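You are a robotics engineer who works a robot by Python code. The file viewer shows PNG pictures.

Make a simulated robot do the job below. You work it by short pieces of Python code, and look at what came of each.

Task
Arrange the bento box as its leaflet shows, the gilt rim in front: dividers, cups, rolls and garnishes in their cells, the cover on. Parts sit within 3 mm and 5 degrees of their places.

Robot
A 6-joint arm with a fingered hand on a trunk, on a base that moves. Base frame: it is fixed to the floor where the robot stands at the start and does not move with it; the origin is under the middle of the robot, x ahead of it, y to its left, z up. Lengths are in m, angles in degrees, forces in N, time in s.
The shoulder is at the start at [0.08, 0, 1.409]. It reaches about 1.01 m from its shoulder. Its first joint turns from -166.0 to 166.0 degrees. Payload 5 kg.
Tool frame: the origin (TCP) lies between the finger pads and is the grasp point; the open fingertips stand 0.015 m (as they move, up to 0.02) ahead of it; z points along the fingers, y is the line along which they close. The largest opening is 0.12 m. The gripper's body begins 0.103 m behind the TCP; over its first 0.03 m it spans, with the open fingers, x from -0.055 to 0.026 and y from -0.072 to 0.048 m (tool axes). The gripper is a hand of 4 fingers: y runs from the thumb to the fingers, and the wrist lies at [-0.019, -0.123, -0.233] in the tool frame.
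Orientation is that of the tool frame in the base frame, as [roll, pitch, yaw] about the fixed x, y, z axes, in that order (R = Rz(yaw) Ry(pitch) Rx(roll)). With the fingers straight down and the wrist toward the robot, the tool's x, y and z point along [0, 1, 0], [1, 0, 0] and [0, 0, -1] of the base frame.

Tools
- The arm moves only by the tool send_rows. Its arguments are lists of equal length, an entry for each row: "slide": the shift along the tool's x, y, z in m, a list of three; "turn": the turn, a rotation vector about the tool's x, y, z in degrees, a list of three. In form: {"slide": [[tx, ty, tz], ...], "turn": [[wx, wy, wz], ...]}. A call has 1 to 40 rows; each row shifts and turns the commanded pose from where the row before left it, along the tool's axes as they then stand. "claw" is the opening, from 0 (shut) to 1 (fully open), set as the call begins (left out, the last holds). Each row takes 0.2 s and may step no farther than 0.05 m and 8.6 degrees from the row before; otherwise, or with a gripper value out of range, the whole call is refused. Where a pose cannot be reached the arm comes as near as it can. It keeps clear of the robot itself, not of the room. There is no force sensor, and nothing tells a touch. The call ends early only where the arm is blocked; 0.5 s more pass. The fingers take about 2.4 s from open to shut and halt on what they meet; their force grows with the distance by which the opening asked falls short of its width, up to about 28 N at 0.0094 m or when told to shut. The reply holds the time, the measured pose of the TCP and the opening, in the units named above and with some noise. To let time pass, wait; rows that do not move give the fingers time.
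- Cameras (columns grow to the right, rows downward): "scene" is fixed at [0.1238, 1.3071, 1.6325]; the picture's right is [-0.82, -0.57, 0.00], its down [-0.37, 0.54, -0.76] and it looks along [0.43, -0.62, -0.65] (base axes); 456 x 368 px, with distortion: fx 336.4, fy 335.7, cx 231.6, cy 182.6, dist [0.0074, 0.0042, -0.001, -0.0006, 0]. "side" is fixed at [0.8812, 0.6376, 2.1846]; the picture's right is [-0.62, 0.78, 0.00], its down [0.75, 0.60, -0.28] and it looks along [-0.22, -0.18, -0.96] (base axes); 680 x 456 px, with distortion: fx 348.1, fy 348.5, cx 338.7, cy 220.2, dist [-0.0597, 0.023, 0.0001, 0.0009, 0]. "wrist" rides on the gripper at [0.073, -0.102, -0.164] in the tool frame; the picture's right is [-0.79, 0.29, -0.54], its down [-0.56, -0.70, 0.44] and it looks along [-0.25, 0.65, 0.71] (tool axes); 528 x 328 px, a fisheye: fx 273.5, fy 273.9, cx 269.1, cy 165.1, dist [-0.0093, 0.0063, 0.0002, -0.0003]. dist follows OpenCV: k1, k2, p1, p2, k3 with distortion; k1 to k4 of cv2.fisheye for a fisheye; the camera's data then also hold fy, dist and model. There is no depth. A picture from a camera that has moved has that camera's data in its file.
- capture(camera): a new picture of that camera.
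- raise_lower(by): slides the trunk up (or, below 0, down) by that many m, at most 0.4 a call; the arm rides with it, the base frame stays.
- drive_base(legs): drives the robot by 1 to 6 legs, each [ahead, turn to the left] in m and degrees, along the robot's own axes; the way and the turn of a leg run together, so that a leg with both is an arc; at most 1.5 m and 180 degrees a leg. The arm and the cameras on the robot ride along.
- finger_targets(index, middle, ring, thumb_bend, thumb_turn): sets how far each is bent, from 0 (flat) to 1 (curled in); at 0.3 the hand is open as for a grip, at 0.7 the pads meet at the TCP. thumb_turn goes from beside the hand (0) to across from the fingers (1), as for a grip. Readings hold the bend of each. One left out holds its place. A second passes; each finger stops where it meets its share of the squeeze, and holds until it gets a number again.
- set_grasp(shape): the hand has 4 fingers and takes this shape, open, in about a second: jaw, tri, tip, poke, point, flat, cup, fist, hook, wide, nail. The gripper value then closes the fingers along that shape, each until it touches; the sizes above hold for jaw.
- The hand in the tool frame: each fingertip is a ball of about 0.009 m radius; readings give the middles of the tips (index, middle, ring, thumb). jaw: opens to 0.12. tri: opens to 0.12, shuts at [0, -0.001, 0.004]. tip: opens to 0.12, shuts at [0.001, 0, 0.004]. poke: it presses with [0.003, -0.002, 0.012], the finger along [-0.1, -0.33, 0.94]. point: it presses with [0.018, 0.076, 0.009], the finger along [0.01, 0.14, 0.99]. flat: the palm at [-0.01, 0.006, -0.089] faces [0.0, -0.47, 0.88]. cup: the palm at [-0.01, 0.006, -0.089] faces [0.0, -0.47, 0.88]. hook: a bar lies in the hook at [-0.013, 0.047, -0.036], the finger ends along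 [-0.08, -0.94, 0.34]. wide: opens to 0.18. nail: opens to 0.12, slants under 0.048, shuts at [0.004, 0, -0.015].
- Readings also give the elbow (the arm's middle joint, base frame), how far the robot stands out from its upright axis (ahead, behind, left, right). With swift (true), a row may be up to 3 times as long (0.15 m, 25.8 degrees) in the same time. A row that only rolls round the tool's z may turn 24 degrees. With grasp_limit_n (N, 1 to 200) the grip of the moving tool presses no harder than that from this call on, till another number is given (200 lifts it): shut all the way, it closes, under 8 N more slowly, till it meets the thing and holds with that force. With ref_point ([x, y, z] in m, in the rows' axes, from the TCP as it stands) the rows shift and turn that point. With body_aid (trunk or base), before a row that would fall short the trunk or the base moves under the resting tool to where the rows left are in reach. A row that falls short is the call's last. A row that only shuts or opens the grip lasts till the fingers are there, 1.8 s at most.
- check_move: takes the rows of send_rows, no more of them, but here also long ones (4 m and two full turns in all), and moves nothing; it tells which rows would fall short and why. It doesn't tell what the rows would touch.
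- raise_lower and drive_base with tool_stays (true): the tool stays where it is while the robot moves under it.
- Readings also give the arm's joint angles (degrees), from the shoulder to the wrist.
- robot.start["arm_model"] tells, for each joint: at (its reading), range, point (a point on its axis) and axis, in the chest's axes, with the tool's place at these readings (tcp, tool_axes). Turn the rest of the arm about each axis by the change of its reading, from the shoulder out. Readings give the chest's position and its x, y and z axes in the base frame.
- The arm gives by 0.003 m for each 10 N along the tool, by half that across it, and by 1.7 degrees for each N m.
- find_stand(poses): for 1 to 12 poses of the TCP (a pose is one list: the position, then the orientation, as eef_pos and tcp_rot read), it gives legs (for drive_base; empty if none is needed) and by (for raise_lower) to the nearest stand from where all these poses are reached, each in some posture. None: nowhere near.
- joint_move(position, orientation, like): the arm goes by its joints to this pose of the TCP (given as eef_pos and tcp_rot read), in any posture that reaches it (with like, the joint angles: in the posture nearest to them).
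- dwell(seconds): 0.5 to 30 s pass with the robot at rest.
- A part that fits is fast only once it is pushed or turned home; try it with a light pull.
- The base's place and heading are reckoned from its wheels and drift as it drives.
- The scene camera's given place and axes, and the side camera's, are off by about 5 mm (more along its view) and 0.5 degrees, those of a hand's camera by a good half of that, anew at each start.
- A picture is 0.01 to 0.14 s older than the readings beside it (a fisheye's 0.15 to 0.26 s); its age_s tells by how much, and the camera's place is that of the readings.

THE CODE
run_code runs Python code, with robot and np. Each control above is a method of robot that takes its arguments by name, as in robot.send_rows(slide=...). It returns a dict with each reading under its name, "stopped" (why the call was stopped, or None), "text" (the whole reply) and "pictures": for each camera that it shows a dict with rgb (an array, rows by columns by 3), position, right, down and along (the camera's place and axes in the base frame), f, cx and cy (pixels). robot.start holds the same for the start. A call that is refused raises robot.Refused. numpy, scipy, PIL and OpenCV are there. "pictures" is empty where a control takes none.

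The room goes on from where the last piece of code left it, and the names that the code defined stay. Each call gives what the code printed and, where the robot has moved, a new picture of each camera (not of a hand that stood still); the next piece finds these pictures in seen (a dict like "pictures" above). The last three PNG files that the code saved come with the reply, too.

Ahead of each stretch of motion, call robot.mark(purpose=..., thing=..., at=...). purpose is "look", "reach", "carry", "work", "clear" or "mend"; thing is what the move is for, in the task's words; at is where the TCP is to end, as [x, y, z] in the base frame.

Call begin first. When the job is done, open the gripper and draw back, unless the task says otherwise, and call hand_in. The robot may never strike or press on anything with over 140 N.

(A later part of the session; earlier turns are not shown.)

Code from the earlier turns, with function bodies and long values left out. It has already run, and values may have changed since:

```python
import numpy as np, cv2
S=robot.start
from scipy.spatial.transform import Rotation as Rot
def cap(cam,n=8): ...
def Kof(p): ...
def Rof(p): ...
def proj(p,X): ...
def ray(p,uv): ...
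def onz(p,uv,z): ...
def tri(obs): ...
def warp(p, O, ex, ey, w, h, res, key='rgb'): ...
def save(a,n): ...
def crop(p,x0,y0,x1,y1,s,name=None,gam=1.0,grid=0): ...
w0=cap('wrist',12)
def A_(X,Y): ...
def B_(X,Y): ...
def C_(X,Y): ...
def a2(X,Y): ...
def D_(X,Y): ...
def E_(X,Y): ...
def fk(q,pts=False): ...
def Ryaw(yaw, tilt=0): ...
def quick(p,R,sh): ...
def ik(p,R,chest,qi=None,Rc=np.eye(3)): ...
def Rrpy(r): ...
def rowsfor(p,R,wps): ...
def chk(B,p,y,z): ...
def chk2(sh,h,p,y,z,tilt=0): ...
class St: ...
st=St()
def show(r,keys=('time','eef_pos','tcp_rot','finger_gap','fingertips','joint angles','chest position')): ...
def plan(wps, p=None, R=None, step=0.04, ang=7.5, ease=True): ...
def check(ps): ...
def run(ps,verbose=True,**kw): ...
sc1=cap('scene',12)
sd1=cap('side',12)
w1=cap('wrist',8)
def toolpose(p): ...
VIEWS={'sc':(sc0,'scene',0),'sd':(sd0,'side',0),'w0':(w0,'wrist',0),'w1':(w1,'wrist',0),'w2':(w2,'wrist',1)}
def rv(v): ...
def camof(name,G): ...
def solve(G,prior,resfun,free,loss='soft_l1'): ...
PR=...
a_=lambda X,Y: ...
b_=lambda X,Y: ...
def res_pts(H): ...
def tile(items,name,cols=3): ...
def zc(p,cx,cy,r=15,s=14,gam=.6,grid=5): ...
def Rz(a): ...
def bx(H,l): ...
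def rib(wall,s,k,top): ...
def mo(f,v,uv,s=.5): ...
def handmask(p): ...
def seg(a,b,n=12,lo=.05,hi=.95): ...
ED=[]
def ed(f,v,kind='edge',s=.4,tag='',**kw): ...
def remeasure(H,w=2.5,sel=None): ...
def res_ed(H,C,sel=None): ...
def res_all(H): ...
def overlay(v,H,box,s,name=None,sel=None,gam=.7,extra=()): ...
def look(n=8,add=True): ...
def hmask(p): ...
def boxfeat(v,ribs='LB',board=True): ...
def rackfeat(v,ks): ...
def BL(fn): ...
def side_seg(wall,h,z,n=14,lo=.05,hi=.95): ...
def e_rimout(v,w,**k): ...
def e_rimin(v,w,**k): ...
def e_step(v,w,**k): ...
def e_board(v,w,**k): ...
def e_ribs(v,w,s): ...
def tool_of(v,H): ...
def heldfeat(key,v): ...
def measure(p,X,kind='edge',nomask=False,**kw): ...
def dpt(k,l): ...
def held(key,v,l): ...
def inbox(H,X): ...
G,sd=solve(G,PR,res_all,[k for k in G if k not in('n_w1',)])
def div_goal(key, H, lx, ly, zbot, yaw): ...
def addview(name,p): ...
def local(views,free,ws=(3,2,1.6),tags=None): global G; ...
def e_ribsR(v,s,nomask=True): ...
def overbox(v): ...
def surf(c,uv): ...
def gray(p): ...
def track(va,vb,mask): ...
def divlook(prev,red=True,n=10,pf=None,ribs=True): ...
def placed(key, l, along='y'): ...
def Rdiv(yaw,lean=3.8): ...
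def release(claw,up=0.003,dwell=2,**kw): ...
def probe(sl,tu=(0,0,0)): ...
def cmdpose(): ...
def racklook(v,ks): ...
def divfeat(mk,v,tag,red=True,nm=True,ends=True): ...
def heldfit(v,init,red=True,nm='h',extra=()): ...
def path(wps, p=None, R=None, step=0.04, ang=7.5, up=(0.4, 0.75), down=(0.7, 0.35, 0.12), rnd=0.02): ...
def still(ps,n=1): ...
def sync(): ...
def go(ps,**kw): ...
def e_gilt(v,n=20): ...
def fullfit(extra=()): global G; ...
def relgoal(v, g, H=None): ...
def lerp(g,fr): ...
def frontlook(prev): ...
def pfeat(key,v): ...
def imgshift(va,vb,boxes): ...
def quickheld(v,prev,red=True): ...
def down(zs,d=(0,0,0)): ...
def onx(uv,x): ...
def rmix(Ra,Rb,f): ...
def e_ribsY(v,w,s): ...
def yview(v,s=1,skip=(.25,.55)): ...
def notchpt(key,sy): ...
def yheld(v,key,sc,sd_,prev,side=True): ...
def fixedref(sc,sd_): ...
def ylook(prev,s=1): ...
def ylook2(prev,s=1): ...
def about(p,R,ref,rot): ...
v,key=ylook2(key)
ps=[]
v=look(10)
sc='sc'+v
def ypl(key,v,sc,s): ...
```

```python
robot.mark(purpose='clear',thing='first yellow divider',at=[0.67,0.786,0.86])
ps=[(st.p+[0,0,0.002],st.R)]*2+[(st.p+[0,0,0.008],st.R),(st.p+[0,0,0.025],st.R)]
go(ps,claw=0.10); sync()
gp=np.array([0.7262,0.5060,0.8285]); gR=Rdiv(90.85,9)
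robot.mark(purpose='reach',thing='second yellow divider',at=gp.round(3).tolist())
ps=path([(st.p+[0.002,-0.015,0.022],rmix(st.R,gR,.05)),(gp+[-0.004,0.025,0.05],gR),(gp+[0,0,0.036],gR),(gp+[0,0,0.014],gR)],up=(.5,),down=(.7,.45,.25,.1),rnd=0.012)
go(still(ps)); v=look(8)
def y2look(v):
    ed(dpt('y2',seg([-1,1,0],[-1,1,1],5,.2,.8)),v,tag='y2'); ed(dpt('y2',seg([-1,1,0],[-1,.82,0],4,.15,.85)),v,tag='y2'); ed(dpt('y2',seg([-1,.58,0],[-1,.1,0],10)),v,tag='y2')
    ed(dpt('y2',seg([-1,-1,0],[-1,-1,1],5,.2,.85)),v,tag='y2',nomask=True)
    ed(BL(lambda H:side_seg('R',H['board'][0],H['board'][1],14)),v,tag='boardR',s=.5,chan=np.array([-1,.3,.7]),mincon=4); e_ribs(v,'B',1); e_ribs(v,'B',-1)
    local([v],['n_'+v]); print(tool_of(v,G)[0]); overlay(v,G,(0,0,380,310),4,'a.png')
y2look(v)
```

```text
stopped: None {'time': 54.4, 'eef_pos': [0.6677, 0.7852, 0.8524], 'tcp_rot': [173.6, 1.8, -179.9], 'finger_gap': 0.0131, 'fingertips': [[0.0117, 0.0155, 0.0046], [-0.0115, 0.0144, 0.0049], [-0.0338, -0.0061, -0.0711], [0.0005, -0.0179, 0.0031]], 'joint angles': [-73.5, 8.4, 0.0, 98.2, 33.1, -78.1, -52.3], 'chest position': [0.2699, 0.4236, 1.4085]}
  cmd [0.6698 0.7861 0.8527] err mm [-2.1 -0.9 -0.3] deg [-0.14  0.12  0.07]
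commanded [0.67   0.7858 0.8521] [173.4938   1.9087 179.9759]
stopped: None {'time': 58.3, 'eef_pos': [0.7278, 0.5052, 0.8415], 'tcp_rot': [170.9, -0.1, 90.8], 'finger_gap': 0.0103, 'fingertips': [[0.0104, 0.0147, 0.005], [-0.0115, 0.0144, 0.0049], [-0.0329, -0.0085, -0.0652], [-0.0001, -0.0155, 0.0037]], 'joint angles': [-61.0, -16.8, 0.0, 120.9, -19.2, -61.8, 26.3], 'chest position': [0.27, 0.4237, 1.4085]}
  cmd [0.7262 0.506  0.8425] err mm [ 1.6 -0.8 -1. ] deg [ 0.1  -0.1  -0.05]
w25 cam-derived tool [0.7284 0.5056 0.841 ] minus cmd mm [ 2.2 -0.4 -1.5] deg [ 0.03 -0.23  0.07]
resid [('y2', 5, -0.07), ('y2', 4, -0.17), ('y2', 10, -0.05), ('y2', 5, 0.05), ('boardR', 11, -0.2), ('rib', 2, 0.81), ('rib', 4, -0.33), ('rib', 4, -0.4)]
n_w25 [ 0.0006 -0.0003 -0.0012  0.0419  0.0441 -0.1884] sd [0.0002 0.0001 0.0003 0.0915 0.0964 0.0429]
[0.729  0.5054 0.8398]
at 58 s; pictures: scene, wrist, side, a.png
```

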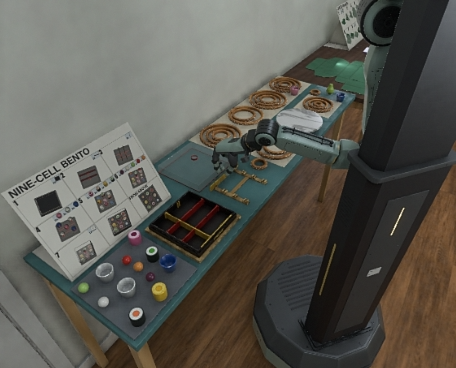

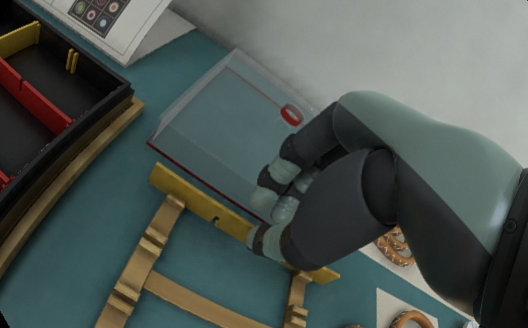

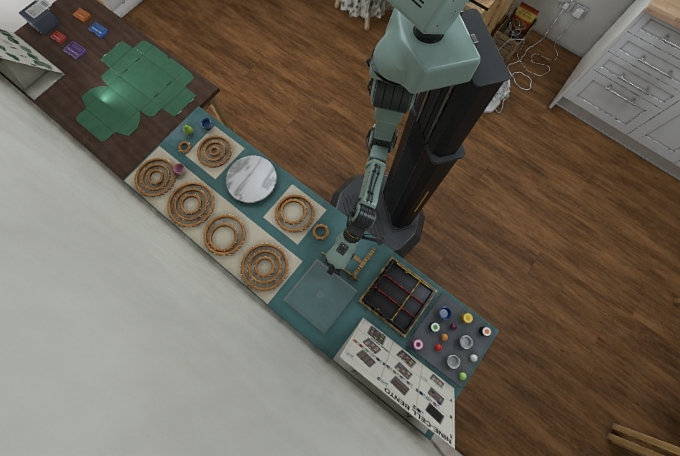

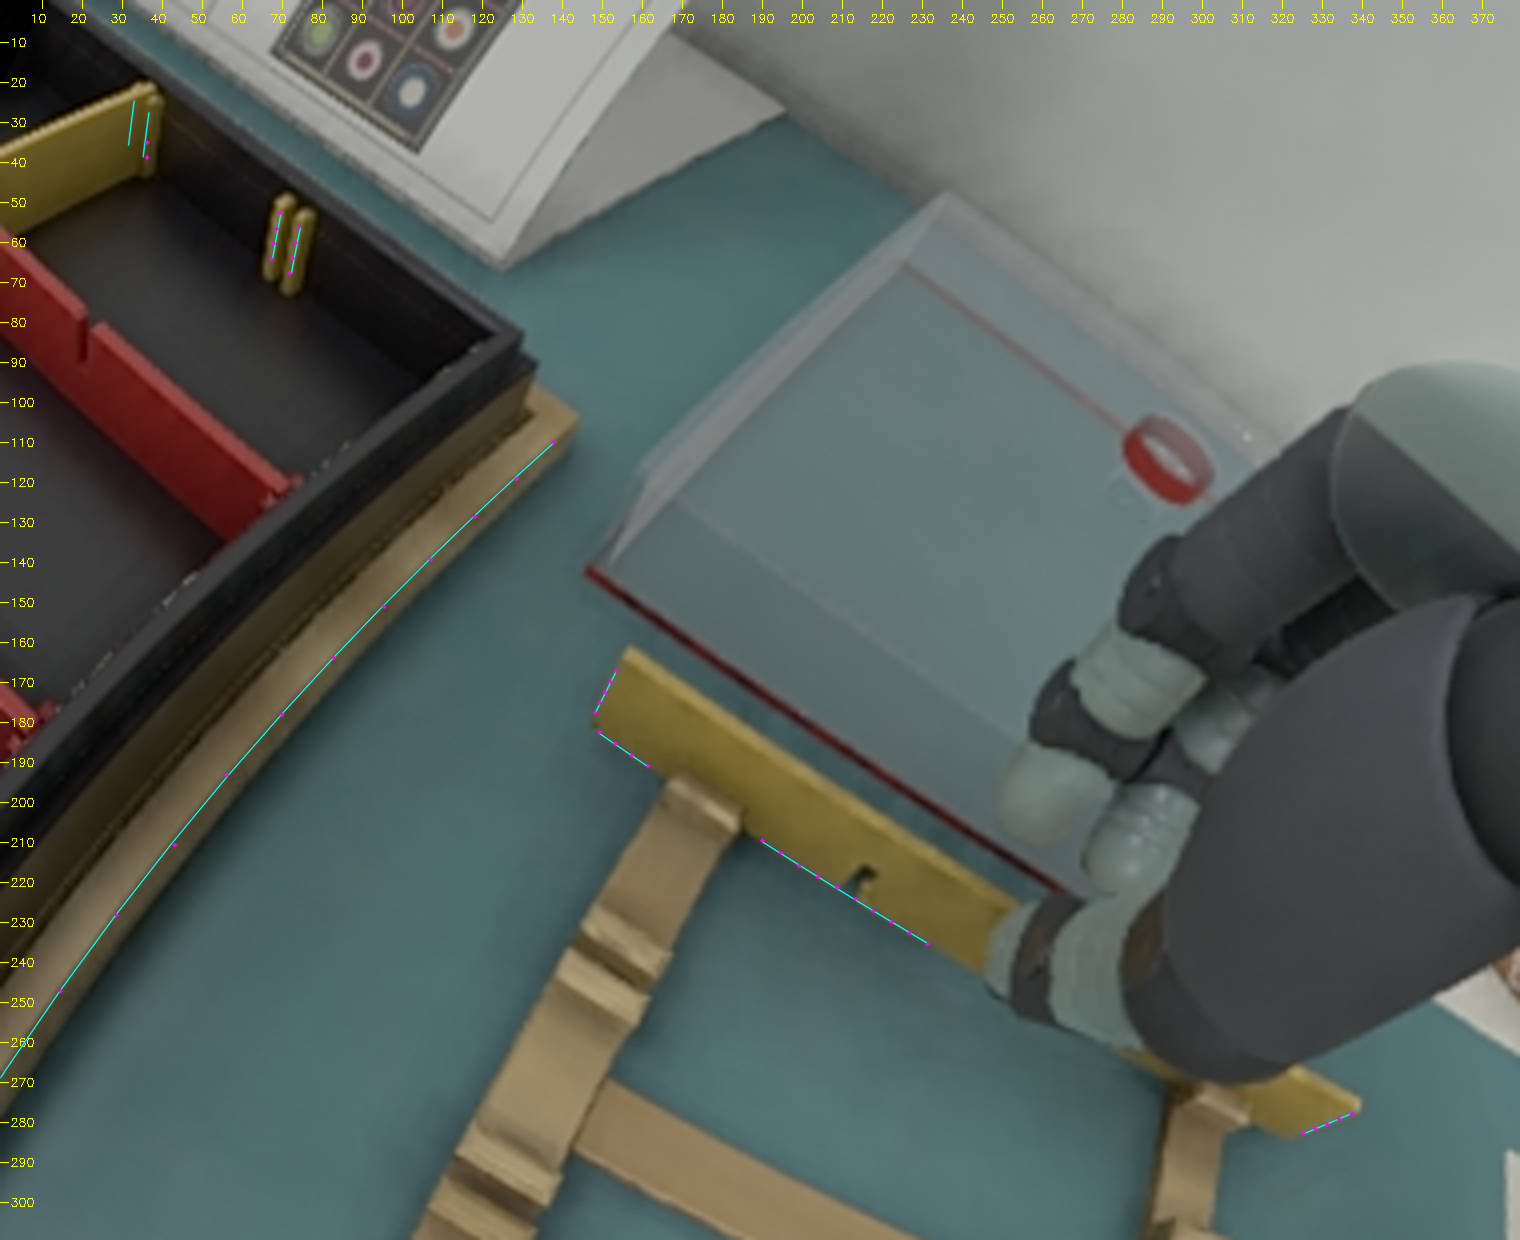

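```python
go(down((0.002,),(-0.0025,0.0005,0))+down((0.008,0.0125,0.0135),(-0.0027,0.0005,0)))
r=robot.send_rows(slide=[[0,0,0]],turn=[[0,0,0]],claw=0.0,grasp_limit_n=14); st.r=r; show(r)
v=look(8); key=heldfit(v,[-0.001,-0.0015,0.0105,8,0,0],red=False,nm='r'); overlay(v,G,(130,100,370,300),5,'a.png')
```

```text
stopped: None {'time': 59.6, 'eef_pos': [0.7245, 0.5061, 0.8346], 'tcp_rot': [170.0, 0.0, 90.8], 'finger_gap': 0.0105, 'fingertips': [[0.0104, 0.0147, 0.005], [-0.0111, 0.014, 0.0037], [-0.0329, -0.0085, -0.0652], [-0.0001, -0.0155, 0.0037]], 'joint angles': [-61.9, -17.6, 0.0, 119.7, -20.7, -59.6, 28.2], 'chest position': [0.2683, 0.4234, 1.4086]}
  cmd [0.7235 0.5065 0.829 ] err mm [ 1.  -0.4  5.6] deg [ 0.01 -1.   -0.05]
stopped: None {'time': 60.5, 'eef_pos': [0.7236, 0.5065, 0.8287], 'tcp_rot': [170.8, 0.1, 90.7], 'finger_gap': 0.0, 'fingertips': [[0.0106, 0.0078, 0.0045], [-0.0111, 0.0082, 0.0038], [-0.0327, -0.0077, -0.0664], [-0.0002, -0.0094, 0.0033]], 'joint angles': [-61.6, -17.5, 0.0, 119.2, -20.1, -59.8, 27.9], 'chest position': [0.2694, 0.4235, 1.4085]}
w26 cam-derived tool [0.7243 0.5056 0.8274] minus cmd mm [ 0.8 -0.9 -1.6] deg [ 0.03 -0.12 -0.02]
resid [('h_w26', 7, -0.01), ('h_w26', 4, 0.02), ('h_w26', 15, 0.0), ('h_w26', 5, -0.07), ('h_w26', 5, -0.03), ('h_w26', 4, 0.12), ('h_w26', 4, -0.03), ('h_w26', 4, 0.05)]
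h_w26 [-0.0015 -0.0017  0.0115  7.7231  0.1449 -0.0106] sd [0.0001 0.0002 0.0003 0.3301 0.2248 0.1476]
at 60 s; pictures: scene, wrist, side, a.png
```

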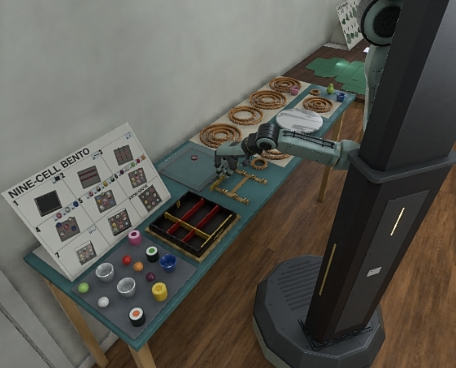

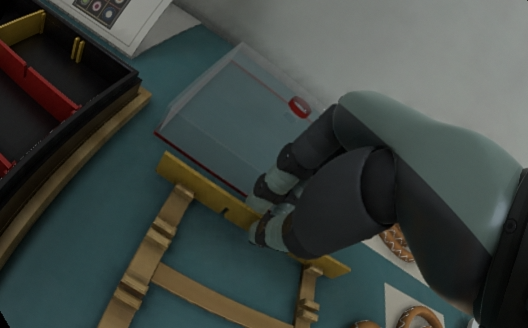

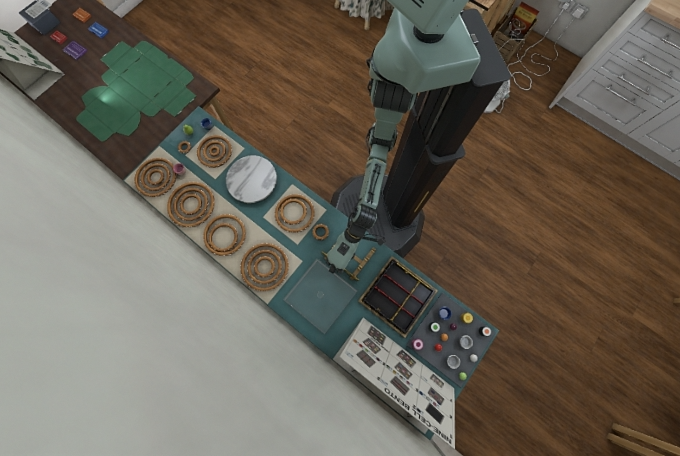

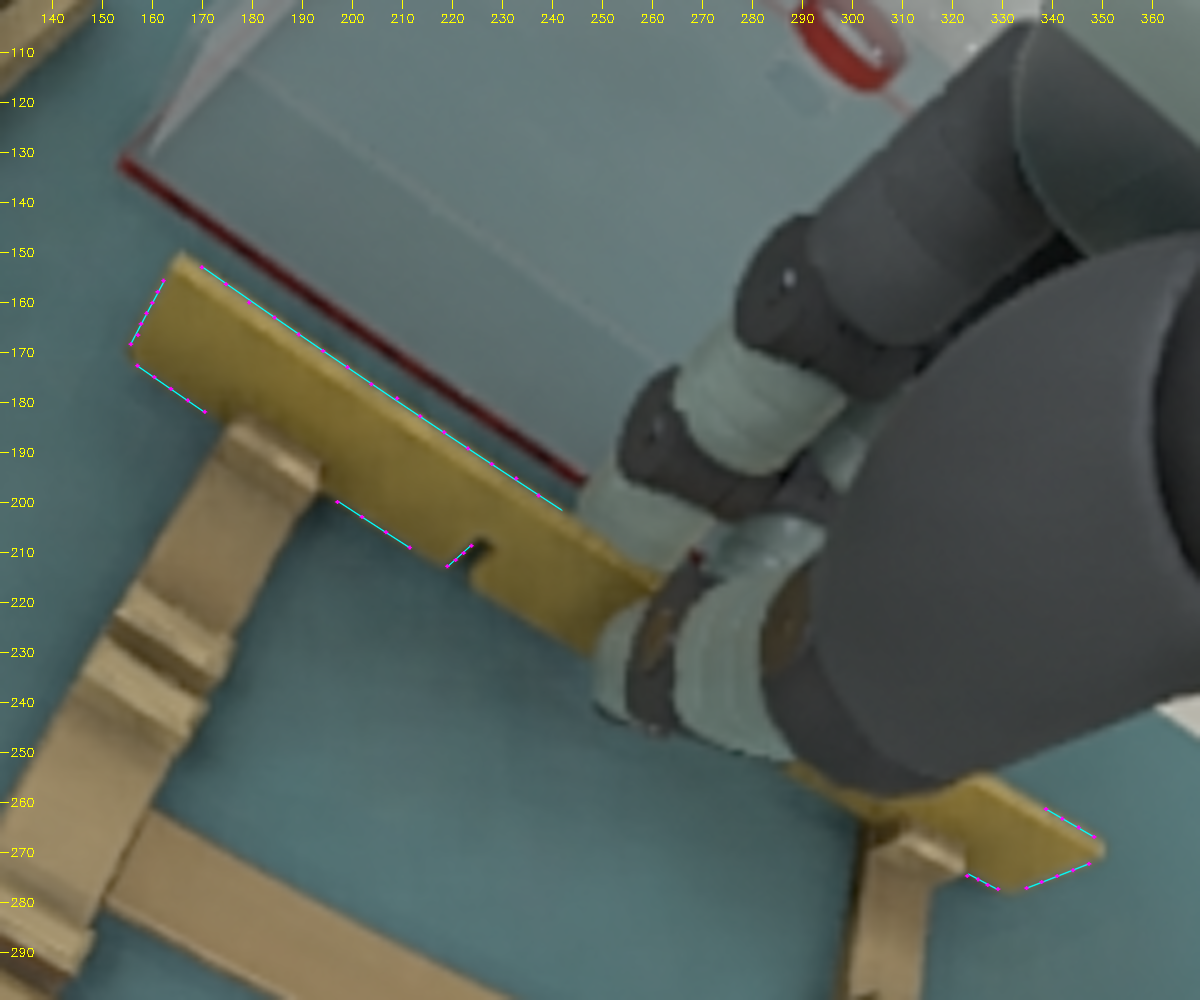

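```python
def toolplane(c,tp,tR,x,res=0.0002,tips=None):
    O=tp+tR@np.array([x,-0.09,-0.12]); a=warp(c,O,tR[:,1],tR[:,2],0.18,0.15,res,'f32'); a=(255*(np.clip(a,0,255)/255)**.7).astype(np.uint8).copy()
    for y in np.arange(-0.08,0.09,0.01):
        X=int((y+0.09)/res); cv2.line(a,(X,0),(X,a.shape[0]),(255,255,0) if abs(y)<1e-6 else (90,90,40),1); cv2.putText(a,'%d'%round(y*1000),(X+2,12),0,.4,(255,255,0),1)
    for z in np.arange(-0.11,0.03,0.01):
        Y=int((z+0.12)/res); cv2.line(a,(0,Y),(a.shape[1],Y),(255,255,0) if abs(z)<1e-6 else (90,90,40),1); cv2.putText(a,'%d'%round(z*1000),(2,Y-2),0,.4,(255,255,0),1)
    for t in (tips or []): cv2.circle(a,(int((t[1]+.09)/res),int((t[2]+.12)/res)),int(.009/res),(0,255,0),1)
    return a
VIEWS['sc1']=(sc1,'scene',0)
tp,tR=toolpose(w1); D=G['drift']; c0=np.array([0.27,0.42,0]); tp=Rz(D[2])@(tp-c0)+c0+[D[0],D[1],0]
a=toolplane(camof('sc1',G),tp,tR,0.011,tips=[[0.0106,0.0191,0.0039],[0,-0.0205,0.0038]])
tp,tR=toolpose(w0); tp=Rz(D[2])@(tp-c0)+c0+[D[0],D[1],0]
b=toolplane(camof('sc',G),tp,tR,0.008,tips=[S['fingertips'][0],S['fingertips'][3]])
tile([a,b],'b.png',2)
sdn=cap('side',12); tile([crop(sd1,275,250,365,340,8,None,.8),crop(sdn,275,250,365,340,8,None,.8)],'c.png',2)
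```

```text
at 60 s; pictures: b.png, c.png
```

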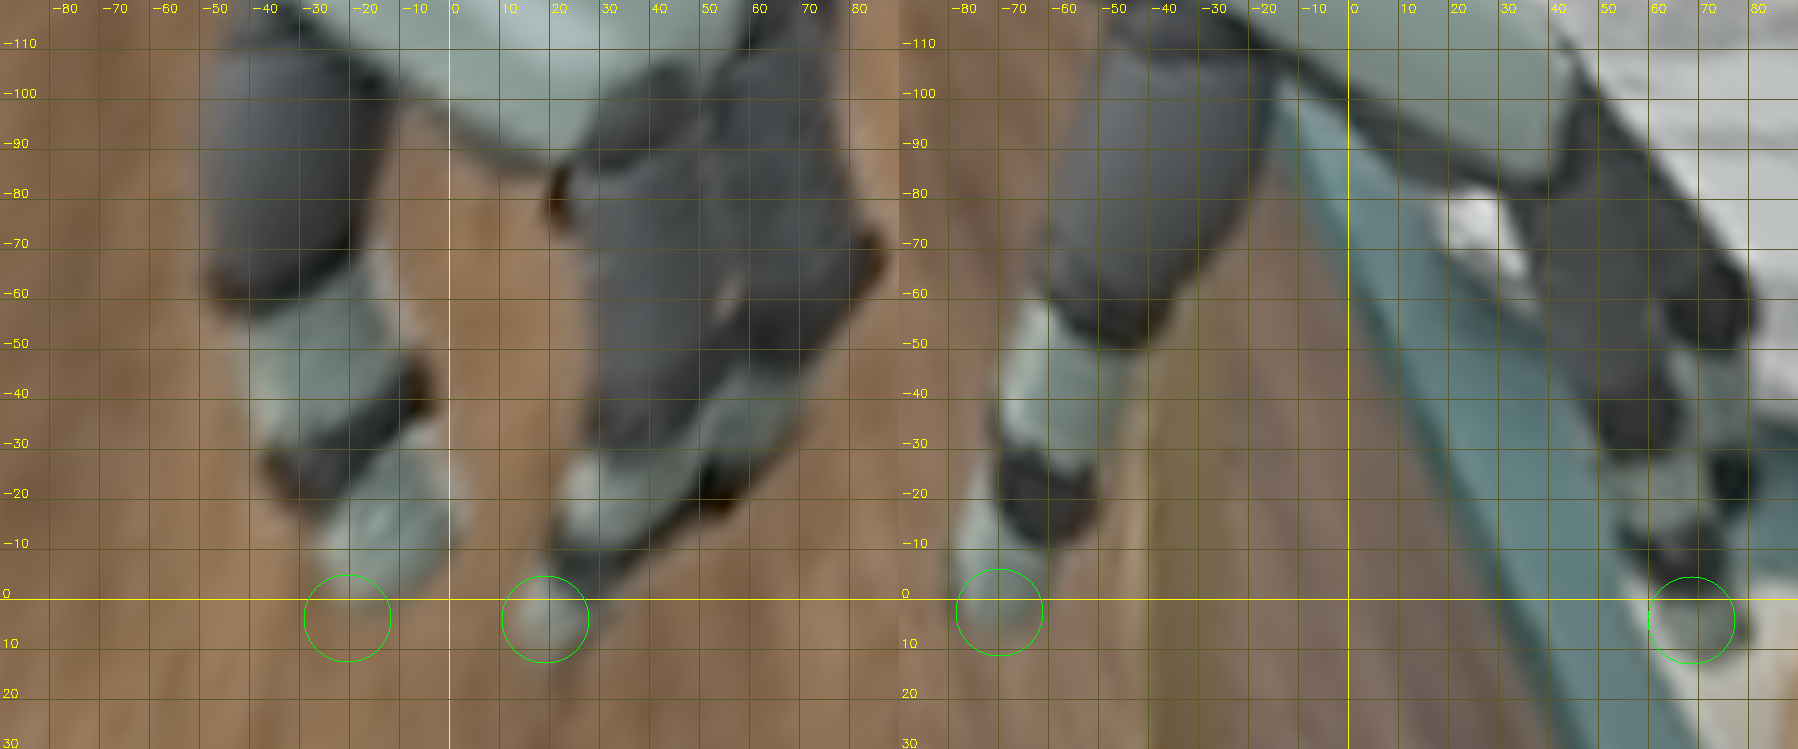

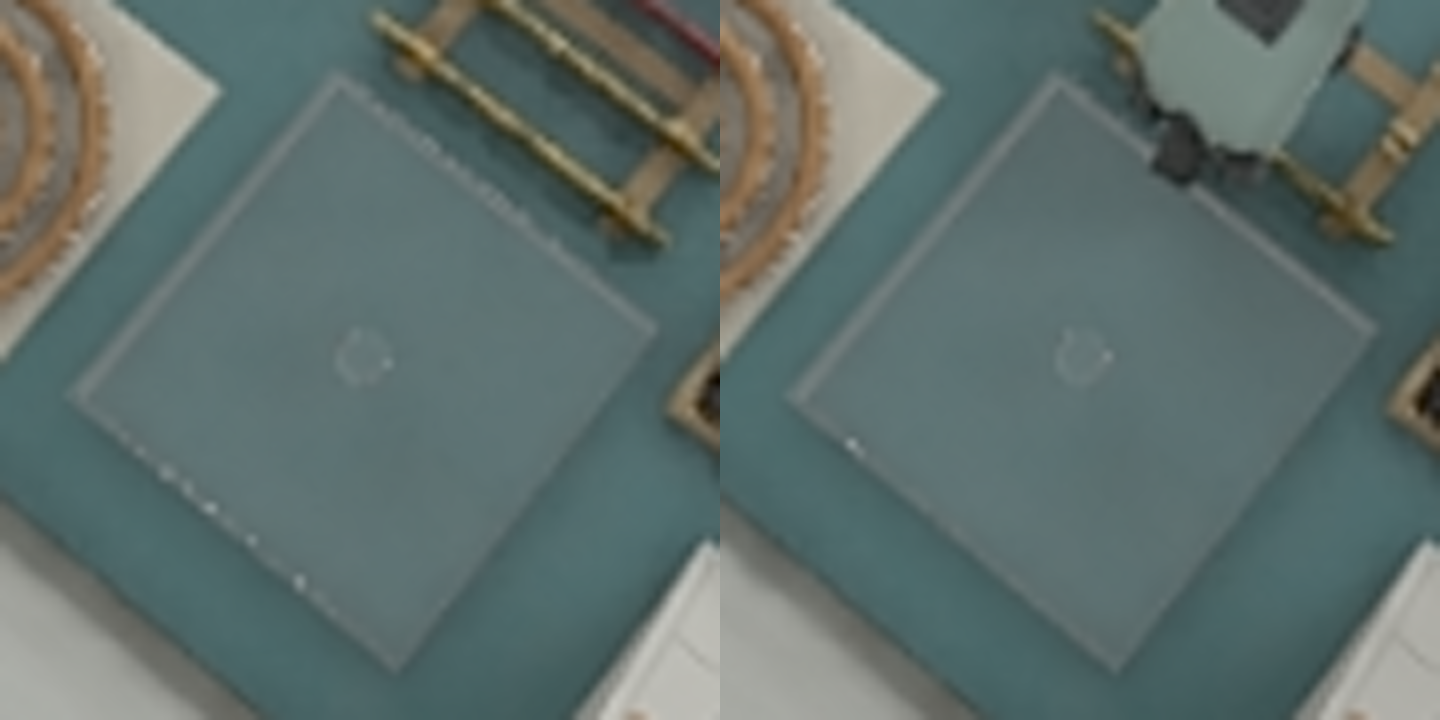

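```python
Hh=dict(G); Hh[key]=G[key].copy(); Hh[key][3]=7.0; Hh[key][5]=-0.5
g=div_goal(key,Hh,0.0003,-0.031,G['rim'][2]+0.006,180); g=(g[0]-np.array([0.0012,0.0002,-0.002]),g[1]); print(g[0],Rot.from_matrix(g[1]).as_euler('xyz',degrees=True))
robot.mark(purpose='carry',thing='second yellow divider',at=[round(float(g[0][0]),3),round(float(g[0][1]),3),0.832])
ps=[(st.p+[0,0,0.006],st.R),(st.p+[0,0,0.02],st.R)]
ps+=path([(st.p+[-0.001,0.003,0.046],st.R),(st.p+[-0.008,0.025,0.055],rmix(st.R,g[1],.1)),(g[0]+[0.002,-0.012,0.015],rmix(st.R,g[1],.96)),g],p=ps[-1][0],R=st.R,up=(.6,))
go(still(ps))
def yview(v,s=1):
    ed(BL(lambda H:seg([-H['gilt'][0]+H['gw'],H['gilt'][1],H['gilt'][2]],[-H['gilt'][0]+H['gw'],-H['gilt'][1],H['gilt'][2]],20)),v,tag='gilt',chan=np.array([-.4,-.5,-.1]),s=.4)
    ed(BL(lambda H:seg([-H['gilt'][0]-H['gw'],H['gilt'][1],H['gilt'][2]],[-H['gilt'][0]-H['gw'],-H['gilt'][1],H['gilt'][2]],20)),v,tag='gilt',chan=np.array([.4,.5,.1]),s=.4)
    ed(BL(lambda H:side_seg('F',H['board'][0],H['board'][1],16)),v,tag='boardF',s=.6,chan=np.array([-1,.3,.7]),mincon=4)
    ed(BL(lambda H:side_seg('L',H['rim'][1],H['rim'][2],10,.05,.5)),v,tag='rimoutL',s=.5,chan=np.array([.3,.4,.3]),mincon=3,w=1.5)
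    ed(BL(lambda H:side_seg('B',H['rim'][1],H['rim'][2],8,.75,.97)),v,tag='rimoutB',chan=np.array([-1,.5,.5]),mincon=4)
    e_ribsY(v,'B',-1)
    for k in ('pF','pB'):
        ed(placed(k,seg([1,-.5,1],[1,-.85,1],8)),v,tag=k,s=.4,mincon=5,chan=np.array([-1,.3,.3])); ed(placed(k,seg([-1,-.5,0],[-1,-.7,0],6)),v,tag=k,s=.4,mincon=4,chan=np.array([1,-.3,-.3]))
    ed(placed('pL',seg([-1,.86,0],[-1,.5,0],8),'x'),v,tag='pL',s=.4,mincon=5); ed(placed('pL',seg([1,.88,1],[1,.4,1],8),'x'),v,tag='pL',s=.4,chan=np.array([-.4,-.5,-.1]),mincon=6)
    ed(BL(lambda H:side_seg('R',H['board'][0],H['board'][1],12,.4,.95)),v,tag='boardR',s=.6,chan=np.array([-1,.3,.7]),mincon=4)
def ylook(prev,s=-1,tight=False):
    v=look(12); sc,sd_='sc'+v,'sd'+v; VIEWS[sc]=(cap('scene',12),'scene',0); VIEWS[sd_]=(cap('side',12),'side',0); key='h_'+v
    yview(v,s); local([v],['n_'+v],ws=(3.5,2,1.5))
    yheld(v,key,sc,sd_,prev,side=False); PR[key]=(G[prev].copy(),np.array([.0004,.001,.0005,2,2,2])); local([v,sc,sd_],[key],tags=[key],ws=(3.5,2,1.5,1.3))
    print(inbox(G,held(key,v,[[0,1,0],[0,-1,0],[0,1,1],[0,-1,1]])(G))); print(tool_of(v,G)[0]-st.p)
    rt=[np.array([rib(w,s,k,1)(G),rib(w,s,k,0)(G)]) for w in 'FB' for k in(1,-1)]
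    overlay(v,G,(60,80,370,328),5,'b.png',gam=.55,extra=rt); tile([overlay(sc,G,(160,175,245,250),9),overlay(sd_,G,(355,255,440,330),9)],'c.png',2); return v,key
v,key=ylook(key)
```

```text
[0.6701 0.7238 0.8663] [ 172.9994    0.114  -179.7019]
stopped: None {'time': 64.6, 'eef_pos': [0.6699, 0.7237, 0.8671], 'tcp_rot': [172.9, 0.3, -179.9], 'finger_gap': 0.0, 'fingertips': [[0.012, 0.0076, 0.0051], [-0.0109, 0.0082, 0.0042], [-0.033, -0.0061, -0.0788], [0.0009, -0.0088, 0.0032]], 'joint angles': [-65.5, 4.8, 0.0, 104.8, 37.6, -85.5, -56.1], 'chest position': [0.2697, 0.4236, 1.4086]}
  cmd [0.6701 0.7238 0.8663] err mm [-0.2 -0.1  0.8] deg [ 0.1  -0.19 -0.2 ]
w27 cam-derived tool [0.6698 0.723  0.8672] minus cmd mm [-0.3 -0.8  0.9] deg [ 0.11 -0.15 -0.01]
resid [('gilt', 19, -0.0), ('gilt', 20, -0.07), ('boardF', 16, -0.11), ('rimoutL', 9, 0.27), ('rimoutB', 5, -0.17), ('rib', 5, -0.08), ('rib', 5, -0.03), ('pF', 8, 0.07), ('pF', 6, 0.34), ('pB', 8, 0.07), ('pB', 6, -0.36), ('pL', 8, -0.05), ('pL', 8, -0.08), ('boardR', 1, -1.34)]
n_w27 [ 0.0023  0.0002 -0.0014  0.0764  0.0474 -0.0397] sd [0.0001 0.0002 0.0001 0.078  0.0741 0.0419]
resid [('h_w27', 3, 0.38), ('h_w27', 14, -0.0), ('h_w27', 15, -0.0), ('h_w27', 5, 0.02), ('h_w27', 3, 0.09), ('h_w27', 4, -0.1), ('h_w27', 3, -0.35), ('h_w27', 8, 0.28), ('h_w27', 8, -0.14)]
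h_w27 [-0.0017 -0.0004  0.0105  6.682   1.316  -1.488 ] sd [0.0002 0.0001 0.0002 0.2587 0.146  0.0884]
[[-0.0915 -0.0322  0.845 ]
 [ 0.0936 -0.0289  0.8418]
 [-0.0911 -0.0324  0.869 ]
 [ 0.0941 -0.0291  0.8658]]
[ 0.002  -0.0006 -0.0005]
at 65 s; pictures: scene, wrist, side, b.png, c.png
```

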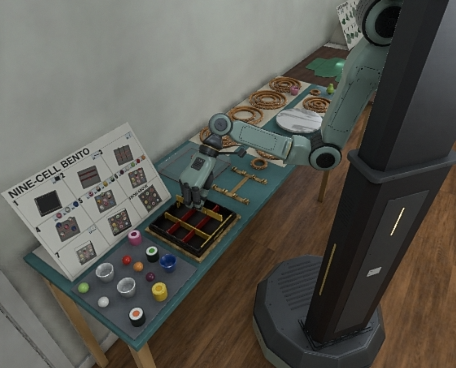

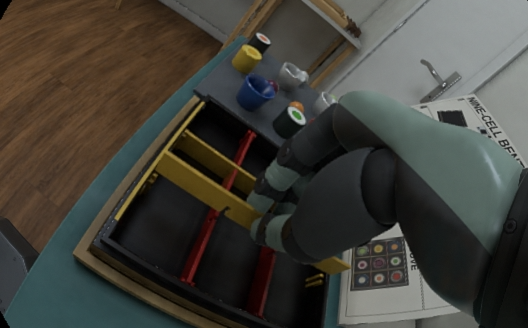

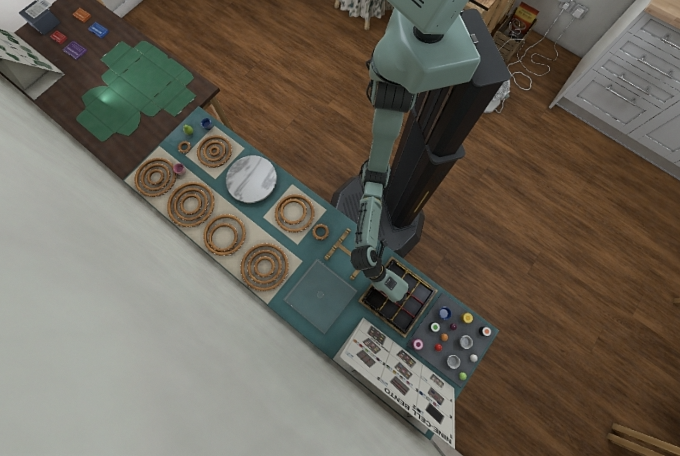

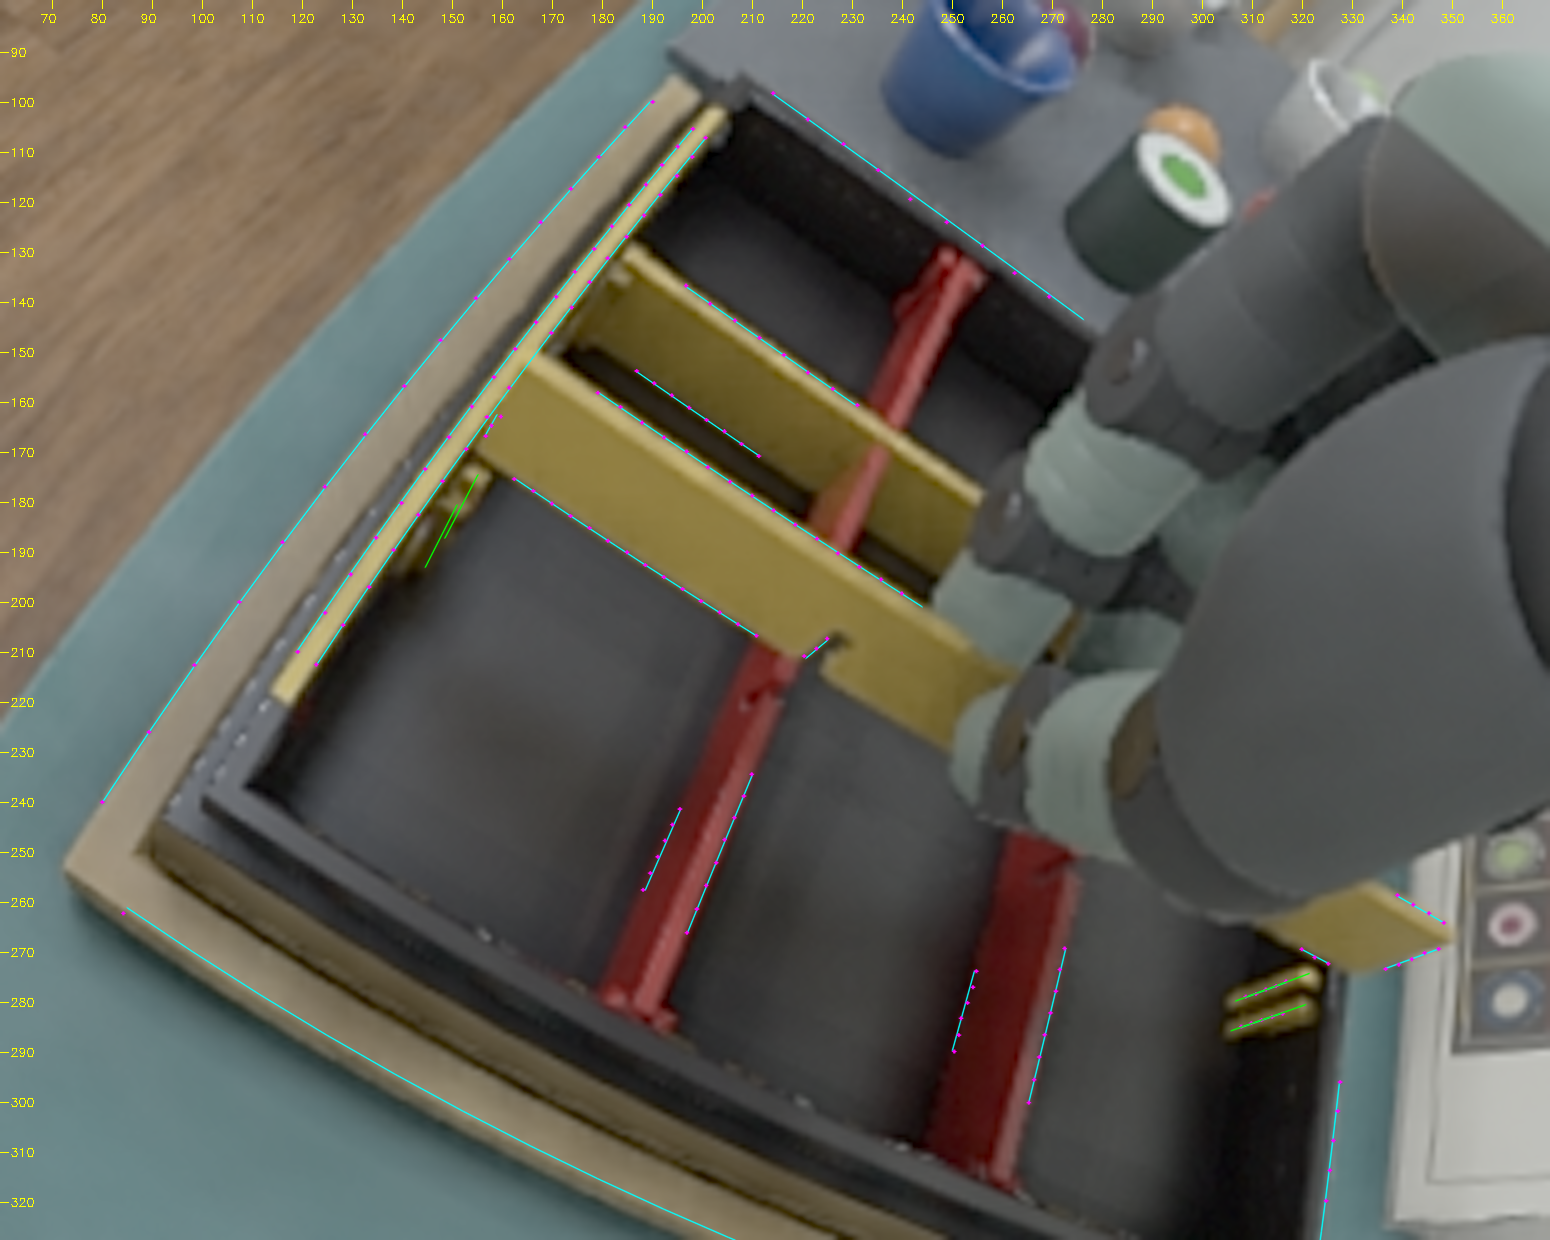

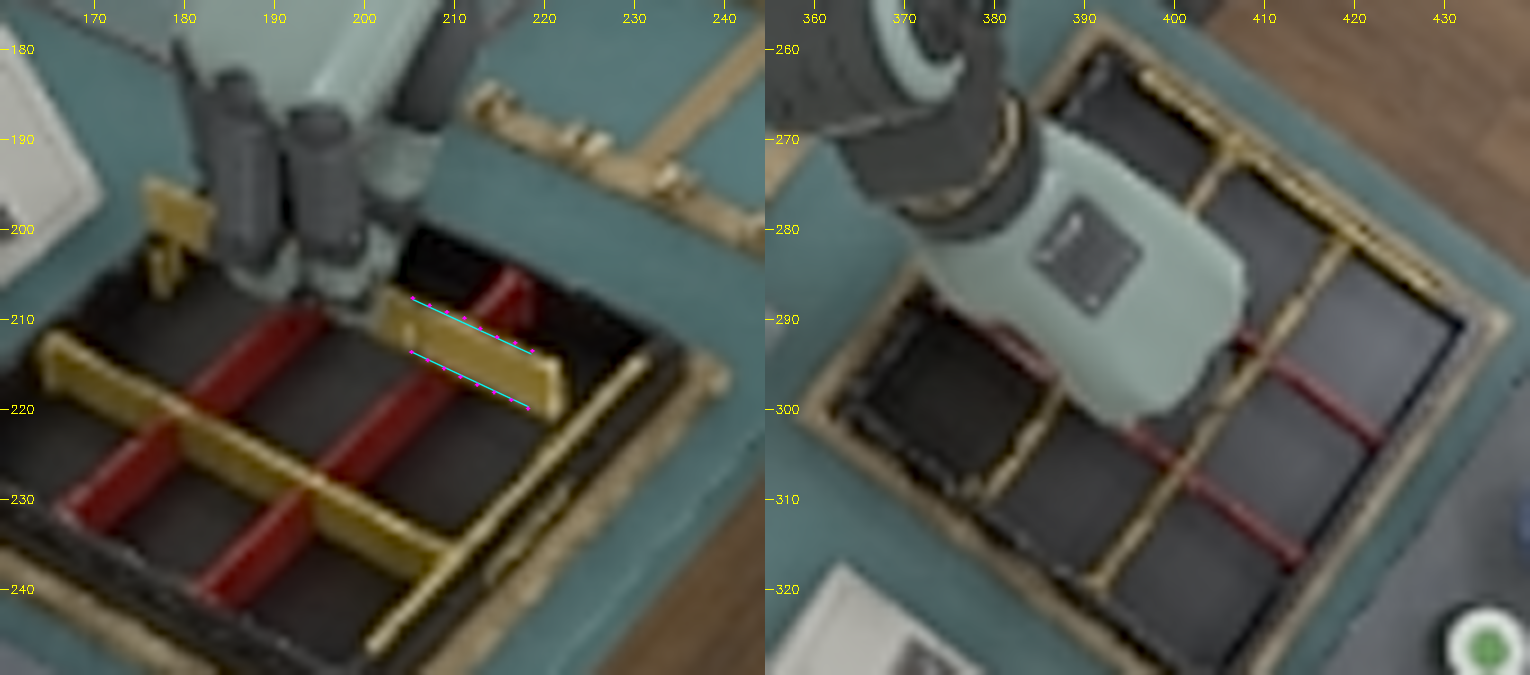

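```python
g=relgoal(v,div_goal(key,G,0.0002,-0.031,G['rim'][2]+0.0012,180)); print(g[0]-st.p)
go(still(lerp(g,(.45,.85,1)),2)); v,key=ylook(key)
```

```text
[-0.0013 -0.0003 -0.0075]
stopped: None {'time': 65.7, 'eef_pos': [0.67, 0.723, 0.8588], 'tcp_rot': [173.3, 1.0, 179.2], 'finger_gap': 0.0, 'fingertips': [[0.012, 0.0076, 0.0051], [-0.0109, 0.0082, 0.0042], [-0.0326, -0.0046, -0.0771], [0.0009, -0.0088, 0.0032]], 'joint angles': [-65.9, 4.0, 0.0, 104.5, 36.5, -83.6, -56.2], 'chest position': [0.2697, 0.4237, 1.4086]}
  cmd [0.6689 0.7235 0.8588] err mm [ 1.1 -0.5 -0. ] deg [ 0.19  0.12 -0.09]
w28 cam-derived tool [0.6695 0.7229 0.8578] minus cmd mm [ 0.6 -0.6 -1. ] deg [0.13 0.05 0.1 ]
resid [('gilt', 20, 0.03), ('gilt', 20, -0.09), ('boardF', 16, -0.16), ('rimoutL', 9, 0.33), ('rimoutB', 6, -0.14), ('rib', 5, -0.0), ('rib', 5, -0.08), ('pF', 8, 0.05), ('pF', 6, 0.42), ('pB', 7, 0.07), ('pB', 6, -0.59), ('pL', 8, -0.08), ('pL', 8, 0.0)]
n_w28 [ 0.0026  0.     -0.0008  0.136   0.0669 -0.0102] sd [0.0001 0.0002 0.0001 0.0774 0.0715 0.0415]
resid [('h_w28', 3, -0.13), ('h_w28', 14, 0.01), ('h_w28', 15, -0.01), ('h_w28', 5, 0.0), ('h_w28', 3, 0.06), ('h_w28', 4, -0.03), ('h_w28', 3, -0.06), ('h_w28', 8, 0.15), ('h_w28', 8, -0.08)]
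h_w28 [-0.0013 -0.0006  0.0101  6.348   1.3036 -1.4299] sd [0.0002 0.0001 0.0002 0.2581 0.1457 0.0877]
[[-0.0917 -0.0313  0.8353]
 [ 0.0935 -0.0311  0.8346]
 [-0.0916 -0.0315  0.8593]
 [ 0.0936 -0.0312  0.8586]]
[ 0.0032 -0.0006 -0.0018]
at 66 s; pictures: scene, wrist, side, b.png, c.png
```

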